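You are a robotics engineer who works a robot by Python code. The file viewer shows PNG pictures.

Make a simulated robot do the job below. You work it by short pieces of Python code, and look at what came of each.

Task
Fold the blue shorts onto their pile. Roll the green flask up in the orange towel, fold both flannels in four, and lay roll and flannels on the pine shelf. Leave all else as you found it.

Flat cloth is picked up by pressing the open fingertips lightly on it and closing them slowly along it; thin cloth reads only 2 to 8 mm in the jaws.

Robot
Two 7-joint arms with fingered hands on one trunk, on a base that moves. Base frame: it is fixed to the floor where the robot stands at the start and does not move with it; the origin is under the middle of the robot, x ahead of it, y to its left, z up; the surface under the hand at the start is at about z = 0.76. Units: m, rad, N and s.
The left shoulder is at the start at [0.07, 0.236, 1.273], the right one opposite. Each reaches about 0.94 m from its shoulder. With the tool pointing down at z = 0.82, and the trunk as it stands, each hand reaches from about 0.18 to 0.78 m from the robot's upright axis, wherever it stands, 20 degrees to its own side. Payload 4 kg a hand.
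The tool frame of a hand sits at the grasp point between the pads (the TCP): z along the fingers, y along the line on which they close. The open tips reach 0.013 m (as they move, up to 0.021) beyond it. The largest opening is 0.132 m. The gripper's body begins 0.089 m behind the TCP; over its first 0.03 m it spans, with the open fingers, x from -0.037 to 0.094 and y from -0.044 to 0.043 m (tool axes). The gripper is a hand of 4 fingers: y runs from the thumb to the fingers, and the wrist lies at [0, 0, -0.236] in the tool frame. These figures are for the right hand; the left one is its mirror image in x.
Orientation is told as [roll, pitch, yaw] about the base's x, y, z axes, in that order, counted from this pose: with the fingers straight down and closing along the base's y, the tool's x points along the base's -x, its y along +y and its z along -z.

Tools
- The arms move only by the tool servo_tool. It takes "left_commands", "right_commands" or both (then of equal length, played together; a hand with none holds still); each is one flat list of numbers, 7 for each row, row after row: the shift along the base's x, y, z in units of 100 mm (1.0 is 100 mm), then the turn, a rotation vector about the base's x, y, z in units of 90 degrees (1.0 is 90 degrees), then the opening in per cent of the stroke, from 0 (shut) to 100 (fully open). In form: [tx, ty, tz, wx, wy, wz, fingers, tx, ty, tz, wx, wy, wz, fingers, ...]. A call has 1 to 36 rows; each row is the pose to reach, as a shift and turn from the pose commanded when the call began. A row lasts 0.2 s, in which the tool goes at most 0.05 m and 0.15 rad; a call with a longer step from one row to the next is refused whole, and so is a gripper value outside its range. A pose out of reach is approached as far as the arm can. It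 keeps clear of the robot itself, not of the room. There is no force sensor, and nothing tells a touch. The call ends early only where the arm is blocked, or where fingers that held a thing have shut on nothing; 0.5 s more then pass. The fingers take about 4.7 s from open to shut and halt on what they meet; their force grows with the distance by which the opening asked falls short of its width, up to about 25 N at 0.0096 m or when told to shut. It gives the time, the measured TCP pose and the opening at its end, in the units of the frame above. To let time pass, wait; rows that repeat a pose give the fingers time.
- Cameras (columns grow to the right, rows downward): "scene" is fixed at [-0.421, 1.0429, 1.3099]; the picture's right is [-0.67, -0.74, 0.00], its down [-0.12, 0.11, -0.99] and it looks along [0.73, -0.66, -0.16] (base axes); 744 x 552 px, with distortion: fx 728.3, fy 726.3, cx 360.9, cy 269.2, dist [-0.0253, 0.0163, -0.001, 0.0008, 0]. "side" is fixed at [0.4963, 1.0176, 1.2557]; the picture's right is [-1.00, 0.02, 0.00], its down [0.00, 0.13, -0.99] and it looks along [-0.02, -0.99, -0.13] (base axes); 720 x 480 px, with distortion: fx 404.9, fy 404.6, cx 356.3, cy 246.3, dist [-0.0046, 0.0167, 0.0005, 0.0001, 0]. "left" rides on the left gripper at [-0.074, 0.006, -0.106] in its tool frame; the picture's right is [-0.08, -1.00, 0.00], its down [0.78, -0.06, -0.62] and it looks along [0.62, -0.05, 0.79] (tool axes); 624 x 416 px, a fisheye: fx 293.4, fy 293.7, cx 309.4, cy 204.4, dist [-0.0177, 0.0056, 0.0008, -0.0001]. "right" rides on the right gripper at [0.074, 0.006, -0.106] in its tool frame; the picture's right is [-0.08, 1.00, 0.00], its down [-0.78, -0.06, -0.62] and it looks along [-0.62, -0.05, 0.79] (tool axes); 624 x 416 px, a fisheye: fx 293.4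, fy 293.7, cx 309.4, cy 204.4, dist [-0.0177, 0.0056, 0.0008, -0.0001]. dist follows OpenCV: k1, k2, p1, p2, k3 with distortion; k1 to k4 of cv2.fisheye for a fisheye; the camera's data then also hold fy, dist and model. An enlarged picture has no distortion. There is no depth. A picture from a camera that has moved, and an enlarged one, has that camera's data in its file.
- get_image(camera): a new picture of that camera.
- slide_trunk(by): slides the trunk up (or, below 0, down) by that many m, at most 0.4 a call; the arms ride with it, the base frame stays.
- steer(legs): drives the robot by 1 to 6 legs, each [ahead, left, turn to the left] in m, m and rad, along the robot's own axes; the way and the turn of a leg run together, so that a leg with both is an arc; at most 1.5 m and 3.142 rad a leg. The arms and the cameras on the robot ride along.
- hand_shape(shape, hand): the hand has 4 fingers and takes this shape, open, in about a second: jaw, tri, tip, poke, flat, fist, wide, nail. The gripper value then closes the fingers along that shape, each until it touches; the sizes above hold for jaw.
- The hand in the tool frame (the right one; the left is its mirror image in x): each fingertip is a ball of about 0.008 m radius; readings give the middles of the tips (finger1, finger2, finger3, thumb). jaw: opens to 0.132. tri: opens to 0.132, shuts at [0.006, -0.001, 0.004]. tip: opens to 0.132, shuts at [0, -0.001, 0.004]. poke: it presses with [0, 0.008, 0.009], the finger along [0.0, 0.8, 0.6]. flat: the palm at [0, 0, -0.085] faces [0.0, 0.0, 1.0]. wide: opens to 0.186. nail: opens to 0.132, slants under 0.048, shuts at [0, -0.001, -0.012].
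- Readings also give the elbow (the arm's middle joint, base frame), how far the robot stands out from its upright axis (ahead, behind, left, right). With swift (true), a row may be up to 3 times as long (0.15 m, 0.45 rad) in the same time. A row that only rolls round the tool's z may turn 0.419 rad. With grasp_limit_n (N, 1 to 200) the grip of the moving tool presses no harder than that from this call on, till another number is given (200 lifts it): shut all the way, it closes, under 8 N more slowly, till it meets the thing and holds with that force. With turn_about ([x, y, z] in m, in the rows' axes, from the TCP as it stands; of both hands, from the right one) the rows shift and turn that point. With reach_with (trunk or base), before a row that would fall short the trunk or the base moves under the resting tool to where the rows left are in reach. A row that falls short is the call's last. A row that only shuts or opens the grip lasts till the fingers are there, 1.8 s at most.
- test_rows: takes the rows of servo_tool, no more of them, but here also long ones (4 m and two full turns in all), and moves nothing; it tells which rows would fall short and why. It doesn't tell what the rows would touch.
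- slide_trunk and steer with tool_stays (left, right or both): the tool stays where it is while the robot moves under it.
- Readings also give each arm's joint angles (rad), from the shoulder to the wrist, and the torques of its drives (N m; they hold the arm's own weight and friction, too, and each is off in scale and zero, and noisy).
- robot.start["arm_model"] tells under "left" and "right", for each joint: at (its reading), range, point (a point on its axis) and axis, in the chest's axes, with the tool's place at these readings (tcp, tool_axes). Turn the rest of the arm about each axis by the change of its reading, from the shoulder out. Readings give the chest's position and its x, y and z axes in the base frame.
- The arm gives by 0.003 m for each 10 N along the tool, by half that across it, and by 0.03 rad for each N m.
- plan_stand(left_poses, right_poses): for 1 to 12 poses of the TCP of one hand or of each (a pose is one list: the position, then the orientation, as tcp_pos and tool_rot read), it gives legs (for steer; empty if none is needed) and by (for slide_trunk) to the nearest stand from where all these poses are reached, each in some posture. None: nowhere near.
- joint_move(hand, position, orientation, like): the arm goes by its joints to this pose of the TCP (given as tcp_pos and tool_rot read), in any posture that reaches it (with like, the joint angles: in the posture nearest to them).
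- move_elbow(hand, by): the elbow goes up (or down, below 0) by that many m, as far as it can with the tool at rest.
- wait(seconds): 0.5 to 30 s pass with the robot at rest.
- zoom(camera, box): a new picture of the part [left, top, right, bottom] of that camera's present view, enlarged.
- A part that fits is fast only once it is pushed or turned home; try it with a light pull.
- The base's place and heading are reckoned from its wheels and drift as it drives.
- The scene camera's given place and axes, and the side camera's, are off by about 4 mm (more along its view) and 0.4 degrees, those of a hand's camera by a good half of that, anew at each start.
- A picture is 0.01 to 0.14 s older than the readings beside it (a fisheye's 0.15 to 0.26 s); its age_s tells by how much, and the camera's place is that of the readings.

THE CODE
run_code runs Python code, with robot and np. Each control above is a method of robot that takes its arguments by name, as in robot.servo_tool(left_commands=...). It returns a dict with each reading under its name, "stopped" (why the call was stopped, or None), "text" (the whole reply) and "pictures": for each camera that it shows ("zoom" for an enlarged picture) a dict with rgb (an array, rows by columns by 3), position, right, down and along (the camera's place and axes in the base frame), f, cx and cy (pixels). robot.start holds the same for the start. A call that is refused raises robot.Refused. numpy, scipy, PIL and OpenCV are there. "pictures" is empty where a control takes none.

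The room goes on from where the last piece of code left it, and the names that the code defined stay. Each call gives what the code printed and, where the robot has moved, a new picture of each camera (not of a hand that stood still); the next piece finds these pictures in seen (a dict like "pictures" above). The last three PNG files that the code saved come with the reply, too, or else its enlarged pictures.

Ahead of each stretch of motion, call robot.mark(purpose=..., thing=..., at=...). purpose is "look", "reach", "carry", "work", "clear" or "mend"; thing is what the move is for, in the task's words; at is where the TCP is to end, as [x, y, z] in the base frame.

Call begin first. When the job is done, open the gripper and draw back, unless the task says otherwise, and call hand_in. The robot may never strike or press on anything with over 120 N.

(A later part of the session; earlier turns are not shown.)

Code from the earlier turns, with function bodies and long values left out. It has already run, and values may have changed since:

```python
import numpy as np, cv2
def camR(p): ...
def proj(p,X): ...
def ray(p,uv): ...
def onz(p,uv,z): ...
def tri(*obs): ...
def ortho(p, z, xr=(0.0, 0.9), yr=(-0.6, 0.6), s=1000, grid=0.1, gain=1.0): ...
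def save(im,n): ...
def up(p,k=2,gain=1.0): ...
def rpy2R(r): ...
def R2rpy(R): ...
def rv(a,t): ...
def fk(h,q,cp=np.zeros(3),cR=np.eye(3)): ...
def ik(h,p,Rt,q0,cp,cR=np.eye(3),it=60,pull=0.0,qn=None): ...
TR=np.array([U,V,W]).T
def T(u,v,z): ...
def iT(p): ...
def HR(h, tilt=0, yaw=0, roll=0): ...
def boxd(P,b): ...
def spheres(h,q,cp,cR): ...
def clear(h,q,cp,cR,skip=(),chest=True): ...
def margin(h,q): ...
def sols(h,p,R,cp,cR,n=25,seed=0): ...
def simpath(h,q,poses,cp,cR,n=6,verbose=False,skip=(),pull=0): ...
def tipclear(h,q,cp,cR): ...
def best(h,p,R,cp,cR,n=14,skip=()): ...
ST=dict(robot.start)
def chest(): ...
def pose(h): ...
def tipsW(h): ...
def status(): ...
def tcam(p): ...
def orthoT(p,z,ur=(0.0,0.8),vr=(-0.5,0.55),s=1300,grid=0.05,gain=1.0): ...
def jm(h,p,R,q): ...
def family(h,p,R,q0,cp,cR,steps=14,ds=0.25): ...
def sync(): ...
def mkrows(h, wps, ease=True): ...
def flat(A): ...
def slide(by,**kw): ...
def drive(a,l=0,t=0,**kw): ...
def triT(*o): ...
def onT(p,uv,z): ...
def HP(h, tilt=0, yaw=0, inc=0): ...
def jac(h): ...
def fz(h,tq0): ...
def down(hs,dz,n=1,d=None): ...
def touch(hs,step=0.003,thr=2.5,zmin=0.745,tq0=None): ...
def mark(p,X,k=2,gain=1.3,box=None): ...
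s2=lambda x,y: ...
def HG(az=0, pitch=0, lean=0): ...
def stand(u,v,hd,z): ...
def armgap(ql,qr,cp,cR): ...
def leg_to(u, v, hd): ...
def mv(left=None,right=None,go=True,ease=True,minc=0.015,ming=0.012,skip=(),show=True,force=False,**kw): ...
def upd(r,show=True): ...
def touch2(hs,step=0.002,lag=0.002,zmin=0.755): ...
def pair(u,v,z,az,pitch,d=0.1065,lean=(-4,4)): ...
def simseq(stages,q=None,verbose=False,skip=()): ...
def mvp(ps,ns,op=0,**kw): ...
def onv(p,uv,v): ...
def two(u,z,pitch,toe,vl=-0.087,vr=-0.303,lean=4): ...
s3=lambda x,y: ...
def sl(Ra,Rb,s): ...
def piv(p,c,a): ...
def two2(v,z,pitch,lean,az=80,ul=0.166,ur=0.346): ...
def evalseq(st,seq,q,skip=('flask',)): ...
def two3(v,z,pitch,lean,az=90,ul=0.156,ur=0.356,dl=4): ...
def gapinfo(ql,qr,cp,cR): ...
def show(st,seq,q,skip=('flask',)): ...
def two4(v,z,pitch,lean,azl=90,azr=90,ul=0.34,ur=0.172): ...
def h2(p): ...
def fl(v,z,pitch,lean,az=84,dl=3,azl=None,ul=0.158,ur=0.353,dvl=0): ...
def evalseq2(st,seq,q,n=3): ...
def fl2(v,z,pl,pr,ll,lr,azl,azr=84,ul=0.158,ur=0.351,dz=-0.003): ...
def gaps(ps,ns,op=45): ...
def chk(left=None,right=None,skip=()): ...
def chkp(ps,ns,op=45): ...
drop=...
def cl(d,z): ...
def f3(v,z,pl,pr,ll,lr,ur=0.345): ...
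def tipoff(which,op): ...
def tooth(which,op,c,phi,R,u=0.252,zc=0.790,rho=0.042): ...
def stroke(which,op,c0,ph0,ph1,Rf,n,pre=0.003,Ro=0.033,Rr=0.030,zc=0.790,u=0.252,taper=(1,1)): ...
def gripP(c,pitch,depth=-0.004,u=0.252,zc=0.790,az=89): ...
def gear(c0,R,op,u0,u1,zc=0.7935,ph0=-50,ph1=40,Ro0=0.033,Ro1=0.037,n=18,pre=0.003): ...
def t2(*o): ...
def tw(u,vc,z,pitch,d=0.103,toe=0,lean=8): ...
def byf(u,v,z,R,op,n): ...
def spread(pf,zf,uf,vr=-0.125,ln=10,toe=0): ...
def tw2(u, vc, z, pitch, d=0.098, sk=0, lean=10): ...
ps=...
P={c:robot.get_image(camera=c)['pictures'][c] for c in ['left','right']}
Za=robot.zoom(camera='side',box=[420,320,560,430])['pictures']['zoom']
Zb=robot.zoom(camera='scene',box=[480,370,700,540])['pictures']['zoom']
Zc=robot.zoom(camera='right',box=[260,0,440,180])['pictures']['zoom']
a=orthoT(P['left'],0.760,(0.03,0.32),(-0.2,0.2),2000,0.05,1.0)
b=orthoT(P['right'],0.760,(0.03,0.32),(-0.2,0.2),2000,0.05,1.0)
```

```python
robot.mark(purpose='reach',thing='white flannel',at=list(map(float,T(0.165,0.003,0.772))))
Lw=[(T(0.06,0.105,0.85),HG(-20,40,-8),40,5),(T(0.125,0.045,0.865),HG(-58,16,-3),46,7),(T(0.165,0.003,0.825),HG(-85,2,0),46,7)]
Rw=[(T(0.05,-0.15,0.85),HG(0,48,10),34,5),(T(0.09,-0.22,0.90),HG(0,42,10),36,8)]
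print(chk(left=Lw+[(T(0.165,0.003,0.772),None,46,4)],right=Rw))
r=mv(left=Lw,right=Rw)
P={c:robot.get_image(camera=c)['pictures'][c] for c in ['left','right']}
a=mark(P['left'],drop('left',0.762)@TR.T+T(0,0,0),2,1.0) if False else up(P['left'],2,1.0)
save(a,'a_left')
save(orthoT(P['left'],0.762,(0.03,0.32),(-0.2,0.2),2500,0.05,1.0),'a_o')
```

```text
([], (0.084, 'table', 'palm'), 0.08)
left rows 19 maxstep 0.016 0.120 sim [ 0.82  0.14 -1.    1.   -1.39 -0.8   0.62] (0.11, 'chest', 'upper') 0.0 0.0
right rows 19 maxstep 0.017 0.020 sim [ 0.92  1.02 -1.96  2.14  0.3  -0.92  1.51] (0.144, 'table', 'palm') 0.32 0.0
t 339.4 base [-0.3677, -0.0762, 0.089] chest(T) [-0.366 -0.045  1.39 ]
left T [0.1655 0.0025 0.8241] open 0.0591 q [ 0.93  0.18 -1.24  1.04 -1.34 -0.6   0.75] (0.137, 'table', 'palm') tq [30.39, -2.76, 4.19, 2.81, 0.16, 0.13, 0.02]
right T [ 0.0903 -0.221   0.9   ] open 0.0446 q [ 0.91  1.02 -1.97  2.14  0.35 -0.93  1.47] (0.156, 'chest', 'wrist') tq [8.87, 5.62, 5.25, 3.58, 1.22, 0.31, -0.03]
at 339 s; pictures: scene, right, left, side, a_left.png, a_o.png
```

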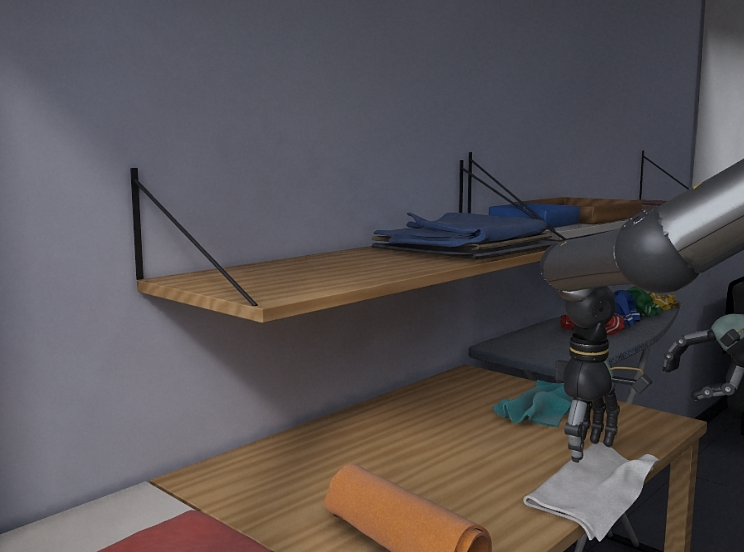

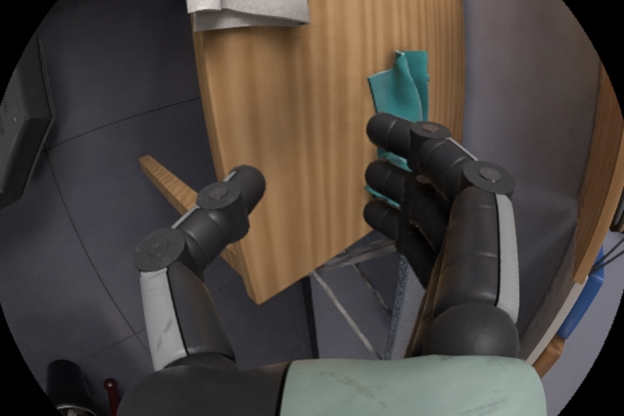

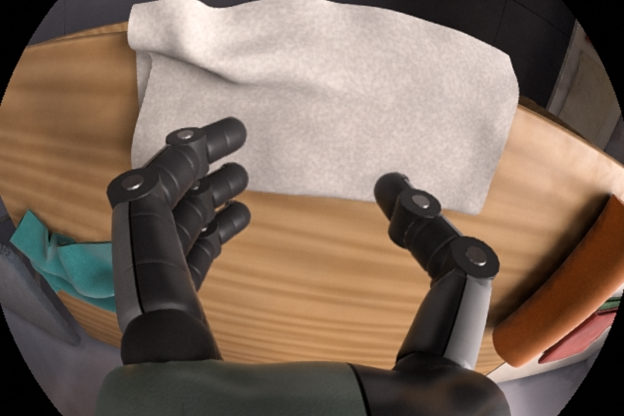

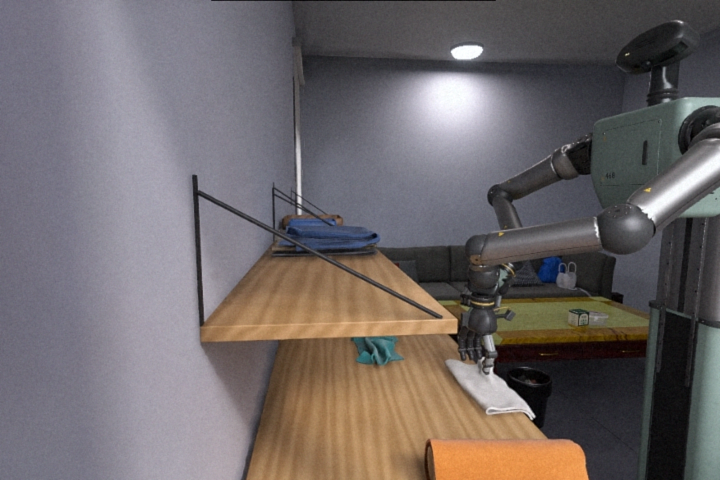

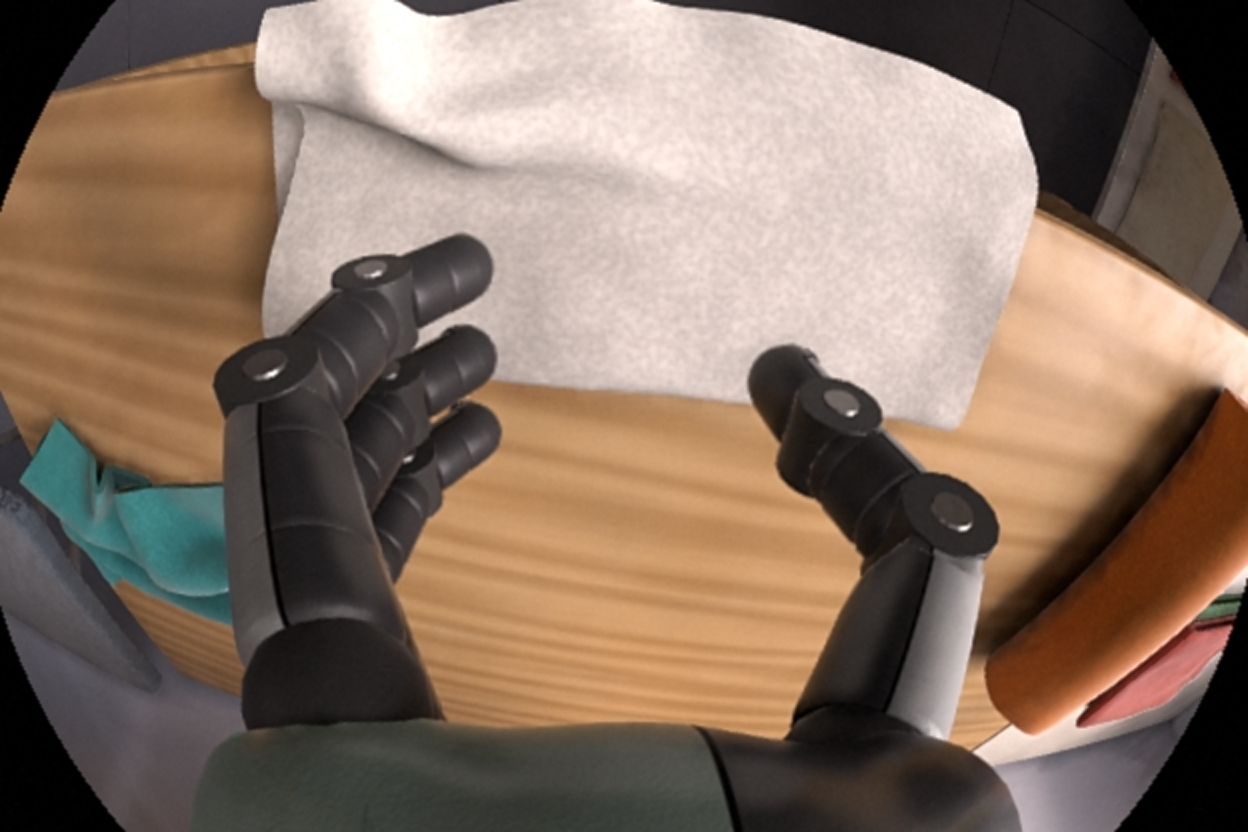

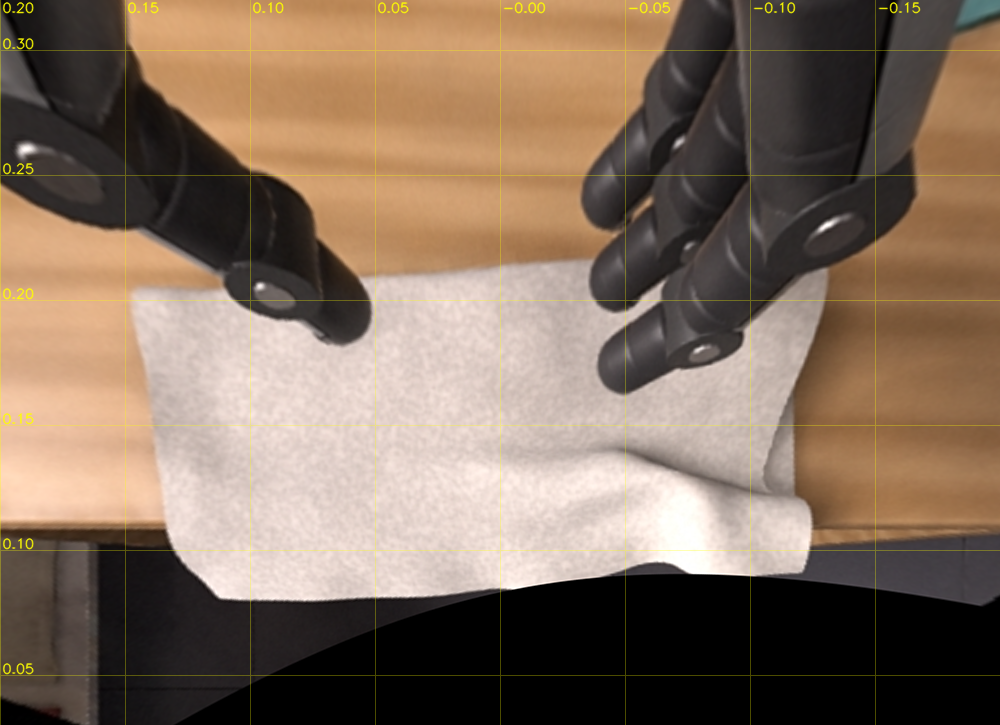

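```python
Rg=HG(-86,2,0)
robot.mark(purpose='reach',thing='white flannel',at=list(map(float,T(0.153,0.010,0.772))))
tq0=np.array(ST['left_joint torques'])
mv(left=[(T(0.154,0.010,0.787),Rg,46,4),(T(0.153,0.010,0.7715),Rg,46,4)])
print('fz',fz('left',tq0),iT(tipsW('left')).round(4))
```

```text
left rows 8 maxstep 0.013 0.006 sim [ 0.87  0.18 -1.3   0.96 -1.18 -0.59  0.61] (0.083, 'table', 'palm') 0.15 0.0
t 341.5 base [-0.3677, -0.0762, 0.089] chest(T) [-0.367 -0.045  1.39 ]
left T [0.1536 0.0087 0.7739] open 0.0597 q [ 0.87  0.17 -1.29  0.96 -1.19 -0.6   0.62] (0.087, 'table', 'palm') tq [24.39, -2.36, 2.6, 1.67, 0.25, 0.19, 0.02]
right T [ 0.0899 -0.2212  0.9   ] open 0.0446 q [ 0.91  1.02 -1.97  2.14  0.35 -0.92  1.48] (0.156, 'chest', 'wrist') tq [9.09, 5.24, 5.36, 3.66, 1.16, 0.28, 0.0]
fz 9.194215227992352 [[ 0.1335 -0.0306  0.7693]
 [ 0.1566 -0.0291  0.7703]
 [ 0.1794 -0.0282  0.7708]
 [ 0.1505  0.0488  0.7694]]
at 341 s; pictures: scene, left, side
```

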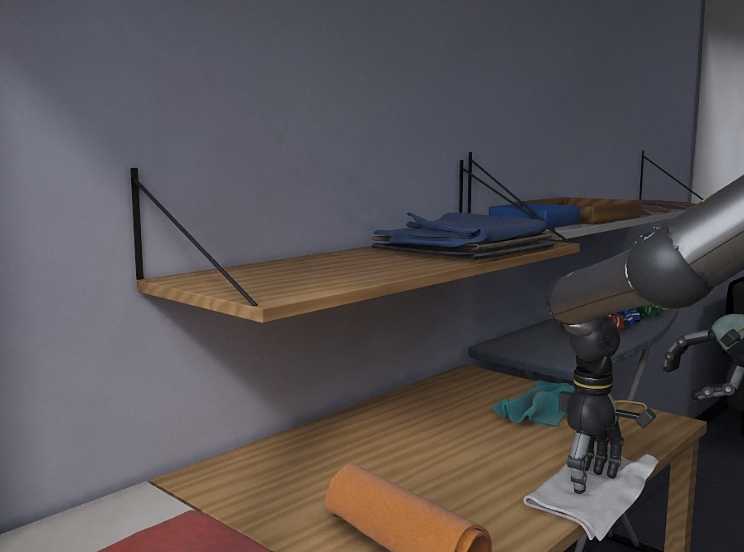

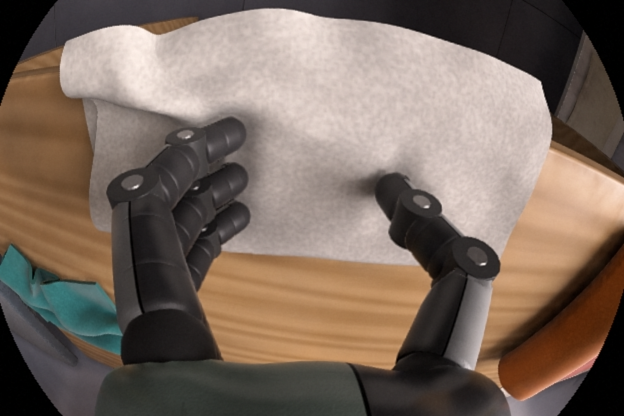

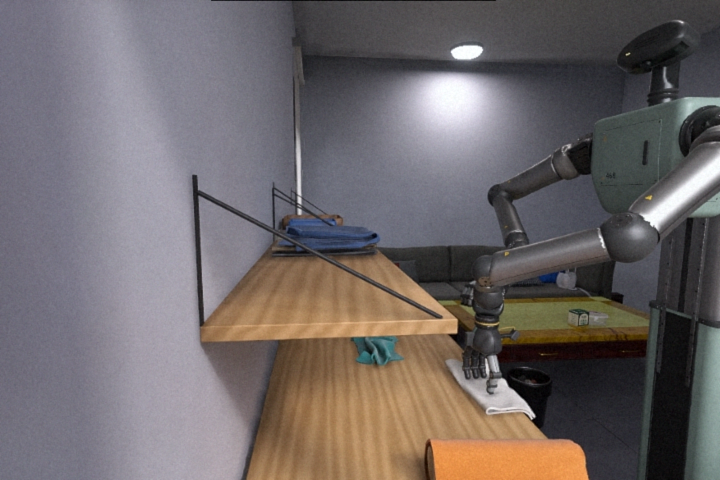

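```python
robot.mark(purpose='work',thing='white flannel',at=list(map(float,T(0.153,0.010,0.772))))
mv(left=[(T(0.153,0.010,0.7712),Rg,20,10),(T(0.153,0.010,0.7712),Rg,0,8),(None,None,0,2)],ease=False)
print('fz',fz('left',tq0),iT(tipsW('left')).round(4))
P={c:robot.get_image(camera=c)['pictures'][c] for c in ['left','right']}
Zb=robot.zoom(camera='scene',box=[500,400,700,550])['pictures']['zoom']
save(up(P['left'],2,1.0),'a_left'); save(up(Zb,2,1.2),'a_scene')
```

```text
left rows 20 maxstep 0.000 0.000 sim [ 0.87  0.17 -1.3   0.95 -1.18 -0.59  0.61] (0.083, 'table', 'palm') 0.29 0.0
t 346.0 base [-0.3677, -0.0762, 0.089] chest(T) [-0.367 -0.045  1.39 ]
left T [0.1536 0.0073 0.773 ] open 0.0122 q [ 0.87  0.17 -1.29  0.96 -1.19 -0.59  0.62] (0.086, 'table', 'palm') tq [25.54, -1.09, 2.67, 1.71, -0.11, -0.16, -0.02]
right T [ 0.0901 -0.2212  0.9001] open 0.0446 q [ 0.91  1.02 -1.97  2.14  0.35 -0.93  1.47] (0.156, 'chest', 'wrist') tq [8.86, 5.59, 5.17, 3.68, 1.28, 0.23, -0.04]
fz 8.818625330667018 [[ 0.1315 -0.0038  0.7701]
 [ 0.1548 -0.0073  0.7681]
 [ 0.1768  0.0017  0.77  ]
 [ 0.1522  0.0171  0.7717]]
at 346 s; pictures: scene, left, side, a_left.png, a_scene.png
```

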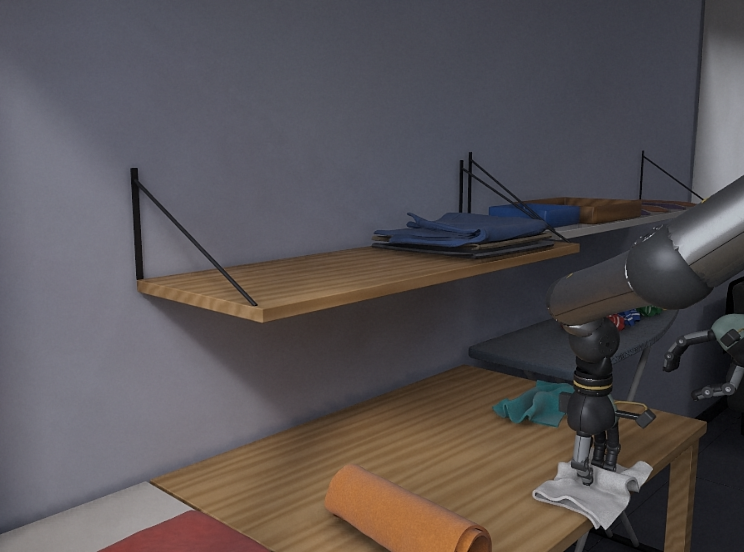

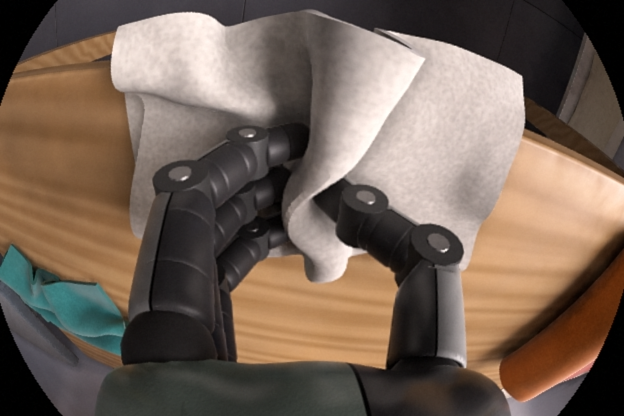

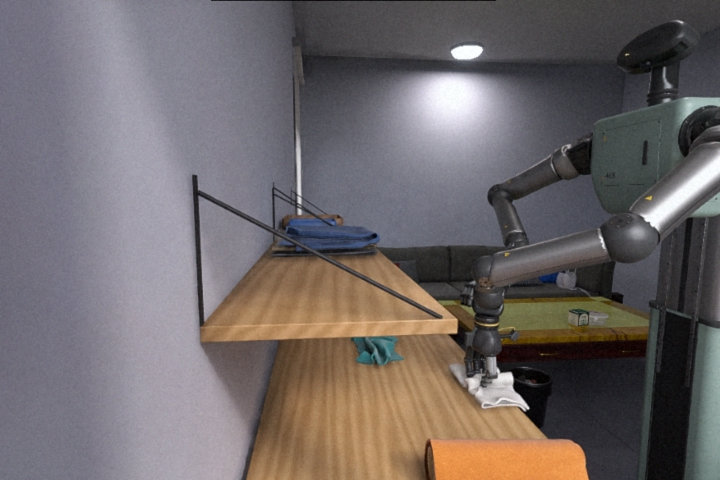

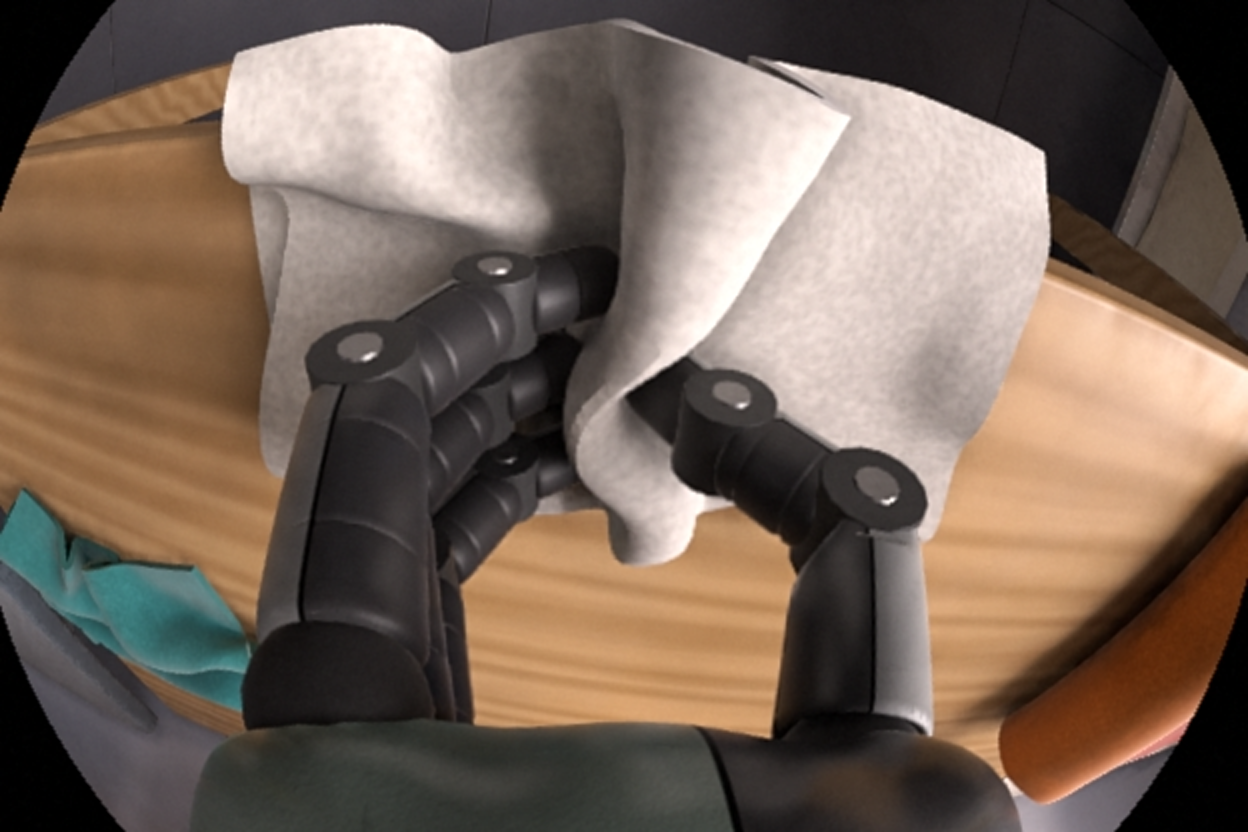

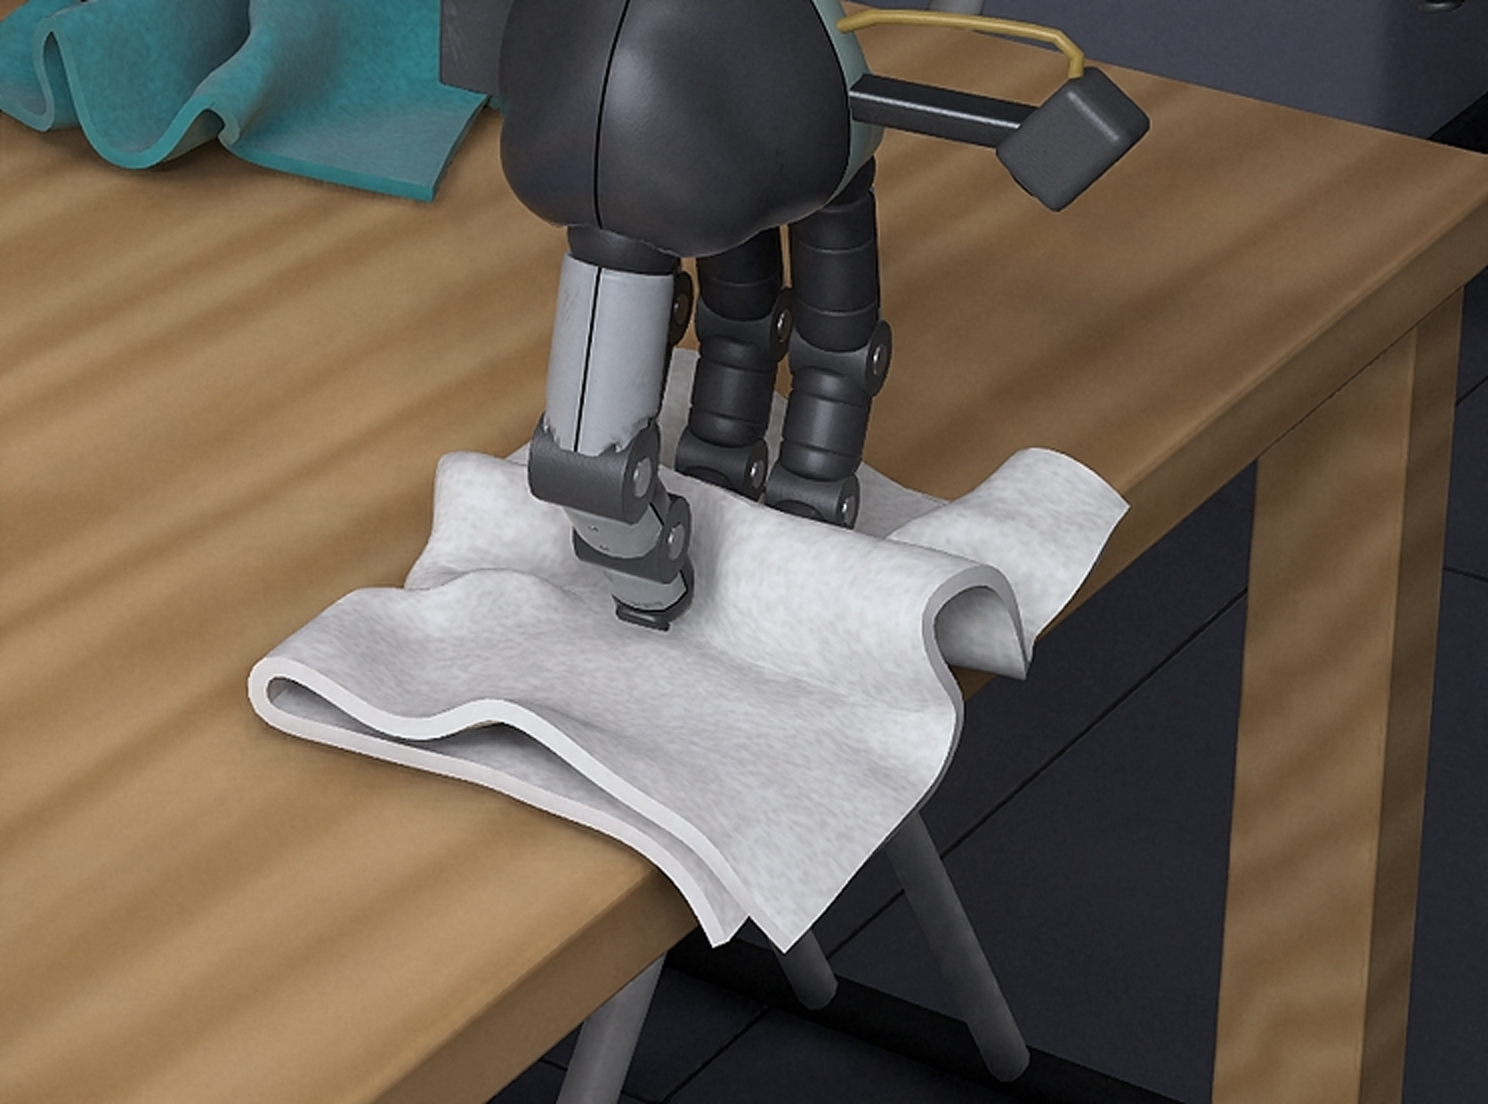

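```python
robot.mark(purpose='work',thing='white flannel',at=list(map(float,T(0.20,0.05,0.89))))
mv(left=[(T(0.156,0.010,0.80),Rg,0,4),(T(0.175,0.02,0.86),HG(-80,3,0),0,5),(T(0.21,0.06,0.892),HG(-55,6,-2),0,6)])
print(iT(tipsW('left')).round(4))
P={c:robot.get_image(camera=c)['pictures'][c] for c in ['left','right']}
Zb=robot.zoom(camera='scene',box=[450,370,670,535])['pictures']['zoom']
Za=robot.zoom(camera='side',box=[420,320,560,430])['pictures']['zoom']
save(up(P['left'],2,1.0),'a_left'); save(up(Zb,2,1.2),'a_scene'); save(up(Za,2,1.0),'a_side')
```

```text
left rows 15 maxstep 0.015 0.101 sim [ 0.96  0.32 -1.04  1.13 -1.46 -0.58  1.19] (0.086, 'table', 'palm') 0.01 0.0
t 350.1 base [-0.3677, -0.0762, 0.089] chest(T) [-0.366 -0.044  1.39 ]
left T [0.2107 0.0603 0.8911] open 0.0078 q [ 1.16  0.37 -1.46  1.2  -1.29 -0.28  1.35] (0.154, 'shelf', 'palm') tq [31.93, 0.29, 5.51, 1.63, 0.23, 0.14, 0.05]
right T [ 0.0904 -0.2209  0.9   ] open 0.0446 q [ 0.91  1.02 -1.97  2.14  0.35 -0.93  1.47] (0.156, 'chest', 'wrist') tq [9.09, 5.71, 5.17, 3.89, 1.26, 0.26, -0.05]
[[0.1957 0.0416 0.8901]
 [0.2188 0.0472 0.8866]
 [0.2334 0.0682 0.8882]
 [0.2058 0.067  0.8895]]
at 351 s; pictures: scene, left, side, a_left.png, a_scene.png, a_side.png
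```

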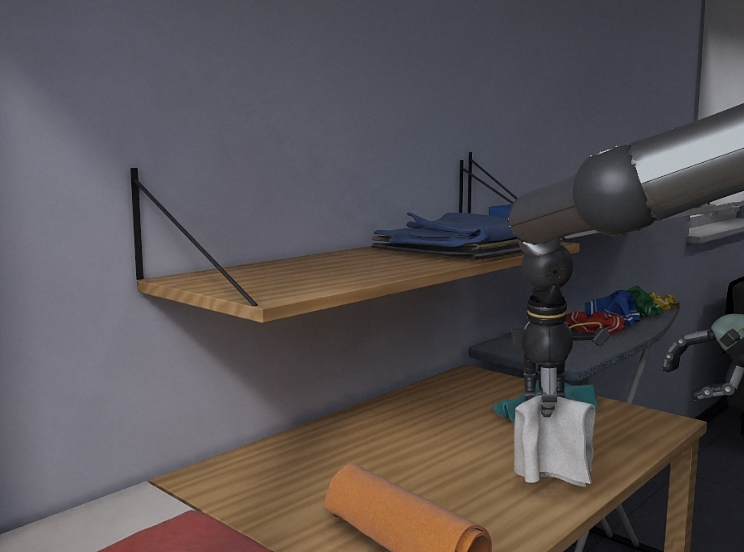

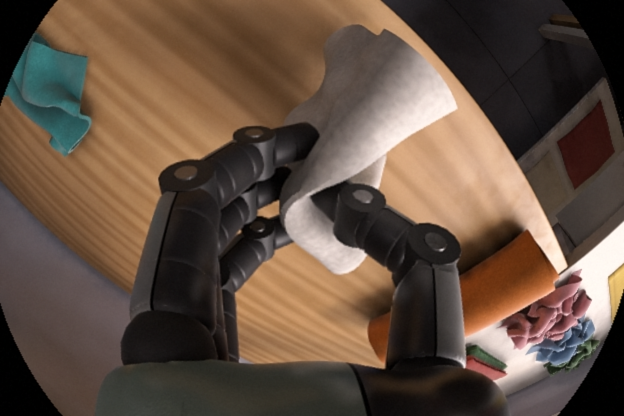

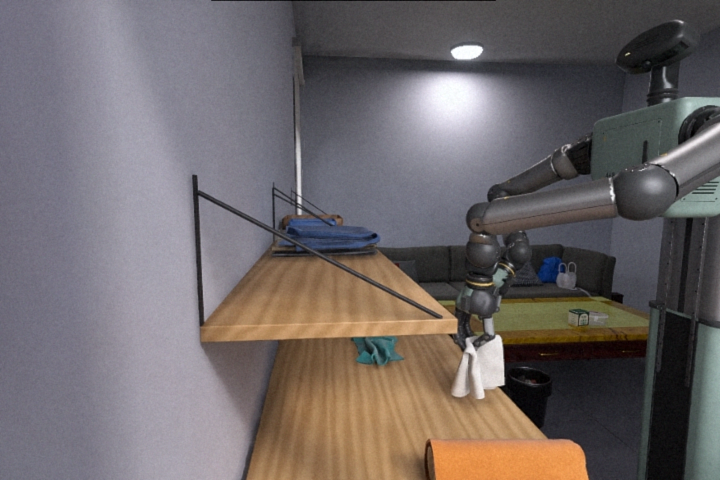

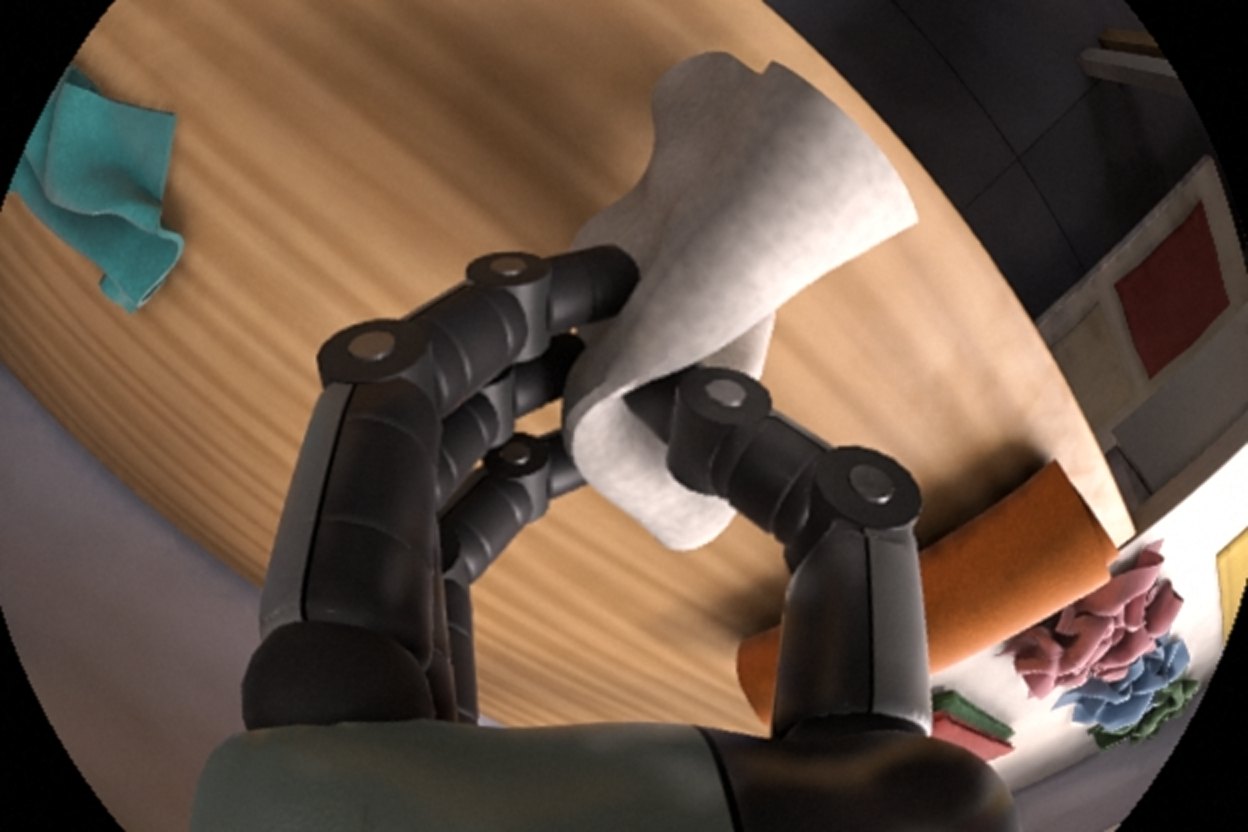

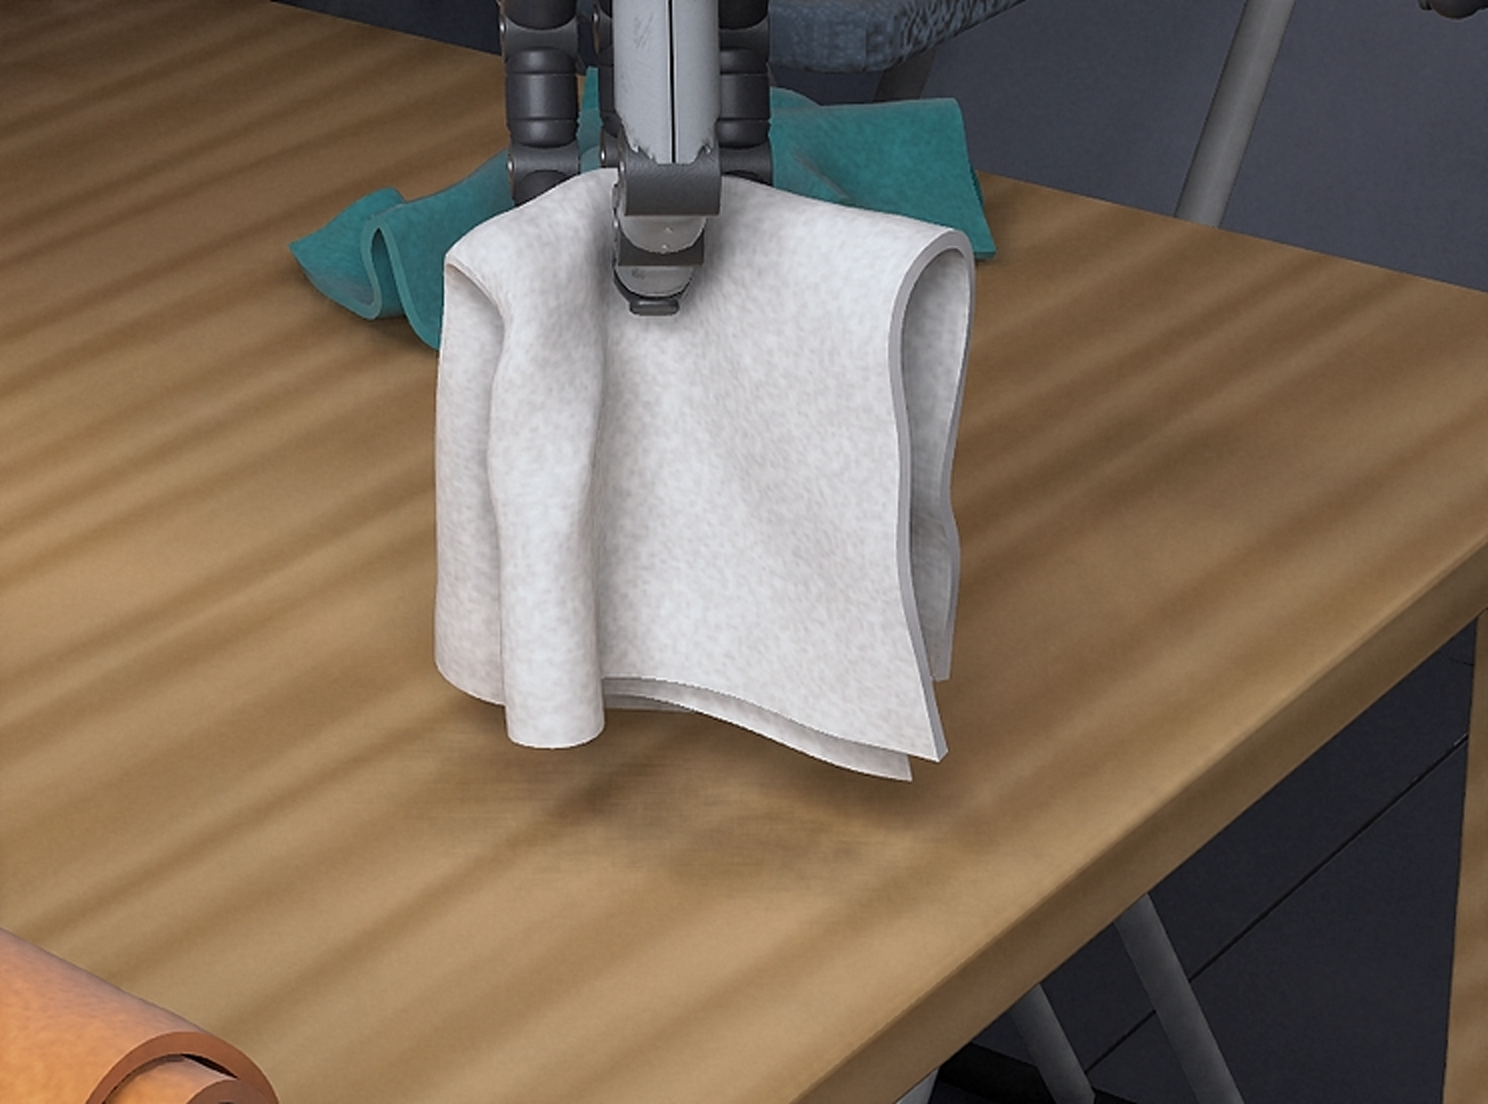

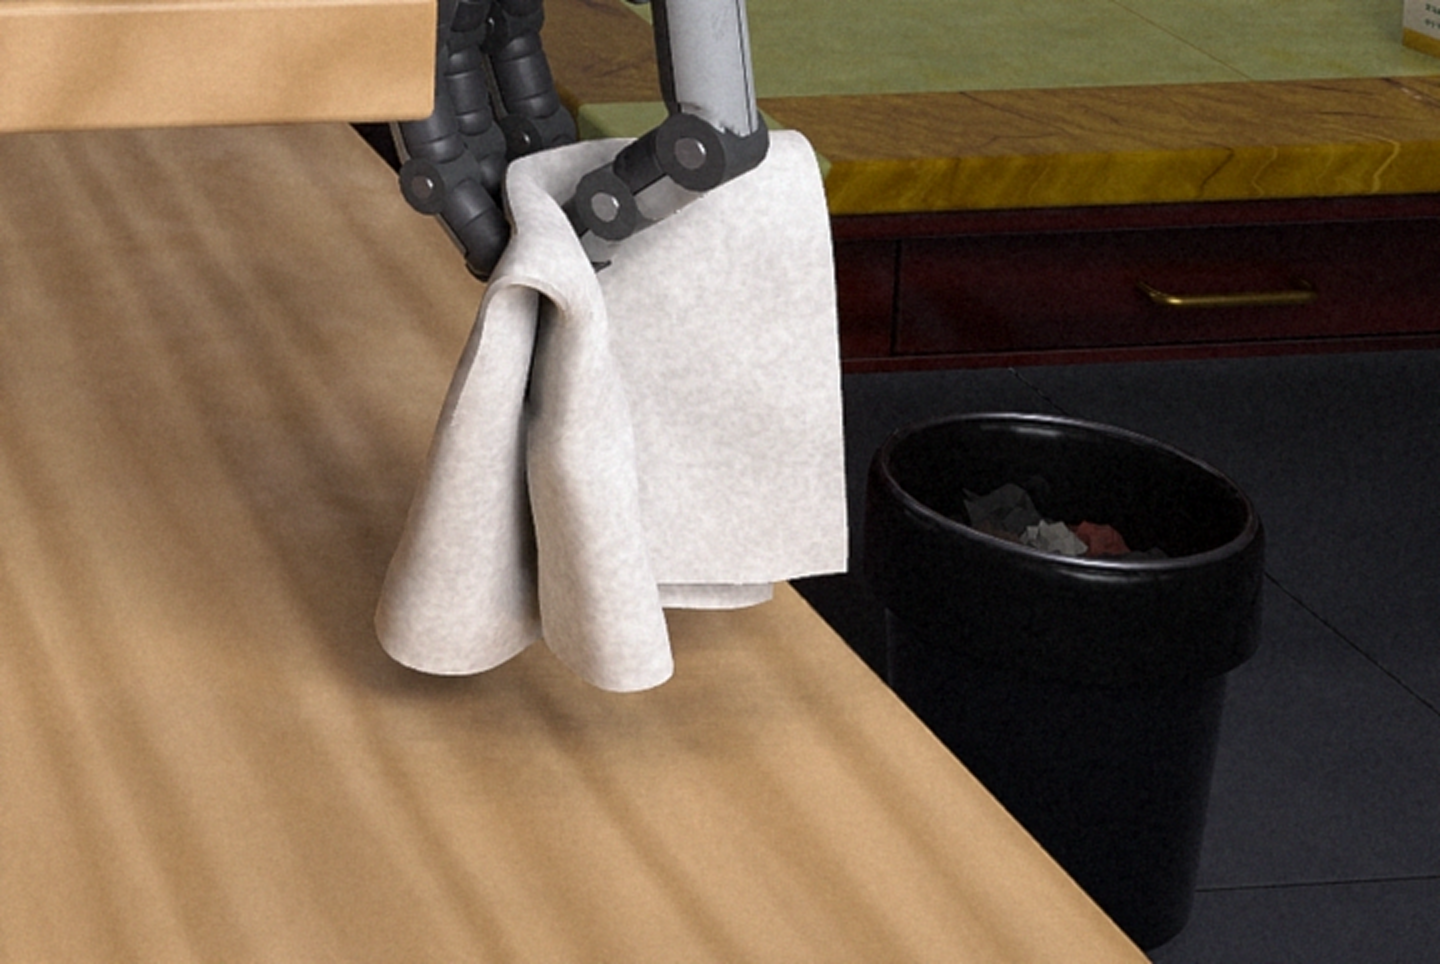

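```python
Lw=[(T(0.235,0.105,0.888),HG(-22,20,-4),0,5),(T(0.228,0.125,0.862),HG(-3,35,-4),0,5),(T(0.185,0.127,0.823),HG(0,47,-3),0,5),(T(0.14,0.127,0.793),HG(0,55,-2),0,5),(T(0.119,0.127,0.783),HG(0,58,-2),0,4)]
robot.mark(purpose='work',thing='white flannel',at=list(map(float,Lw[-1][0])))
mv(left=Lw)
print(iT(tipsW('left')).round(4))
P={c:robot.get_image(camera=c)['pictures'][c] for c in ['left','right']}
Zb=robot.zoom(camera='scene',box=[450,385,670,550])['pictures']['zoom']
Za=robot.zoom(camera='side',box=[430,340,570,440])['pictures']['zoom']
save(up(P['left'],2,1.0),'a_left'); save(up(Zb,2,1.2),'a_scene'); save(up(Za,2,1.0),'a_side')
```

```text
left rows 24 maxstep 0.014 0.161 sim [ 0.57  0.61 -1.98  1.52  1.02 -0.77  1.11] (0.075, 'table', 'palm') 0.2 0.0
Traceback (most recent call last):
  File "code181", line 4, in <module>
    mv(left=Lw)
    ~~^^^^^^^^^
  File "code55", line 21, in mv
    r=robot.servo_tool(**args,**kw); upd(r,show)
Refused: row 3 steps farther than a row can; nothing moved
at 351 s; pictures: scene, side
```

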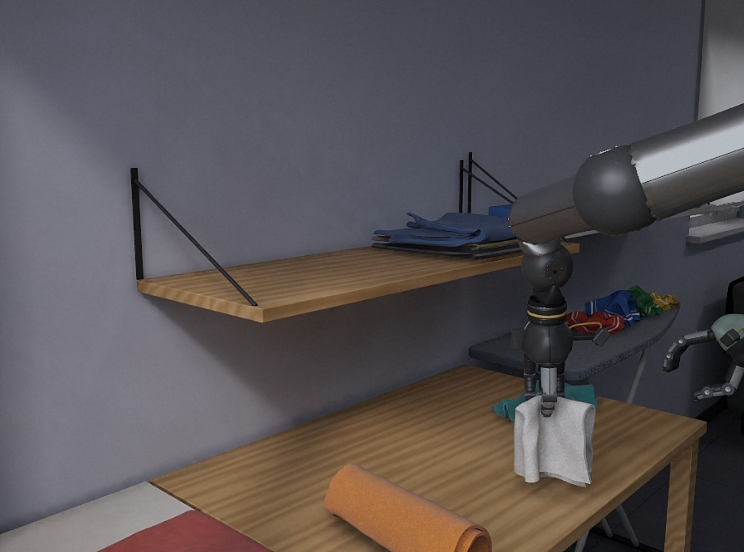

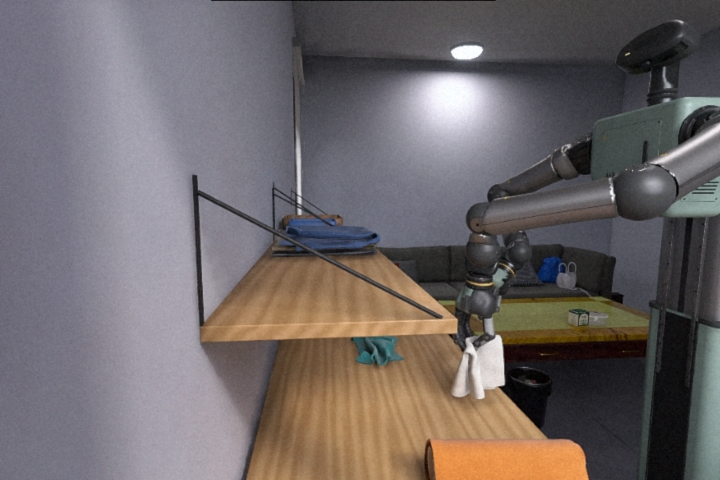

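```python
Lw=[(T(0.235,0.105,0.888),HG(-22,20,-4),0,7),(T(0.228,0.125,0.862),HG(-3,35,-4),0,5),(T(0.185,0.127,0.823),HG(0,47,-3),0,5),(T(0.14,0.127,0.793),HG(0,55,-2),0,5),(T(0.119,0.127,0.783),HG(0,58,-2),0,4)]
mv(left=Lw)
print(iT(tipsW('left')).round(4))
P={c:robot.get_image(camera=c)['pictures'][c] for c in ['left','right']}
Zb=robot.zoom(camera='scene',box=[450,385,670,550])['pictures']['zoom']
Za=robot.zoom(camera='side',box=[430,340,570,440])['pictures']['zoom']
save(up(P['left'],2,1.0),'a_left'); save(up(Zb,2,1.2),'a_scene'); save(up(Za,2,1.0),'a_side')
```

```text
left rows 26 maxstep 0.013 0.117 sim [ 0.57  0.61 -1.98  1.52  1.02 -0.77  1.11] (0.075, 'table', 'palm') 0.19 0.0
t 357.6 base [-0.3677, -0.0762, 0.089] chest(T) [-0.367 -0.044  1.39 ]
left T [0.1194 0.1272 0.783 ] open 0.007 q [ 0.58  0.61 -1.99  1.52  1.02 -0.78  1.11] (0.078, 'table', 'palm') tq [14.44, 3.13, 2.27, 2.61, 1.03, 0.4, 0.06]
right T [ 0.0903 -0.2206  0.9   ] open 0.0446 q [ 0.91  1.02 -1.97  2.14  0.34 -0.92  1.48] (0.157, 'chest', 'wrist') tq [8.66, 5.31, 5.23, 3.58, 1.27, 0.29, -0.01]
[[0.1242 0.1044 0.7858]
 [0.1339 0.1277 0.7932]
 [0.1257 0.1504 0.7865]
 [0.1158 0.1271 0.7781]]
at 358 s; pictures: scene, left, side, a_left.png, a_scene.png, a_side.png
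```

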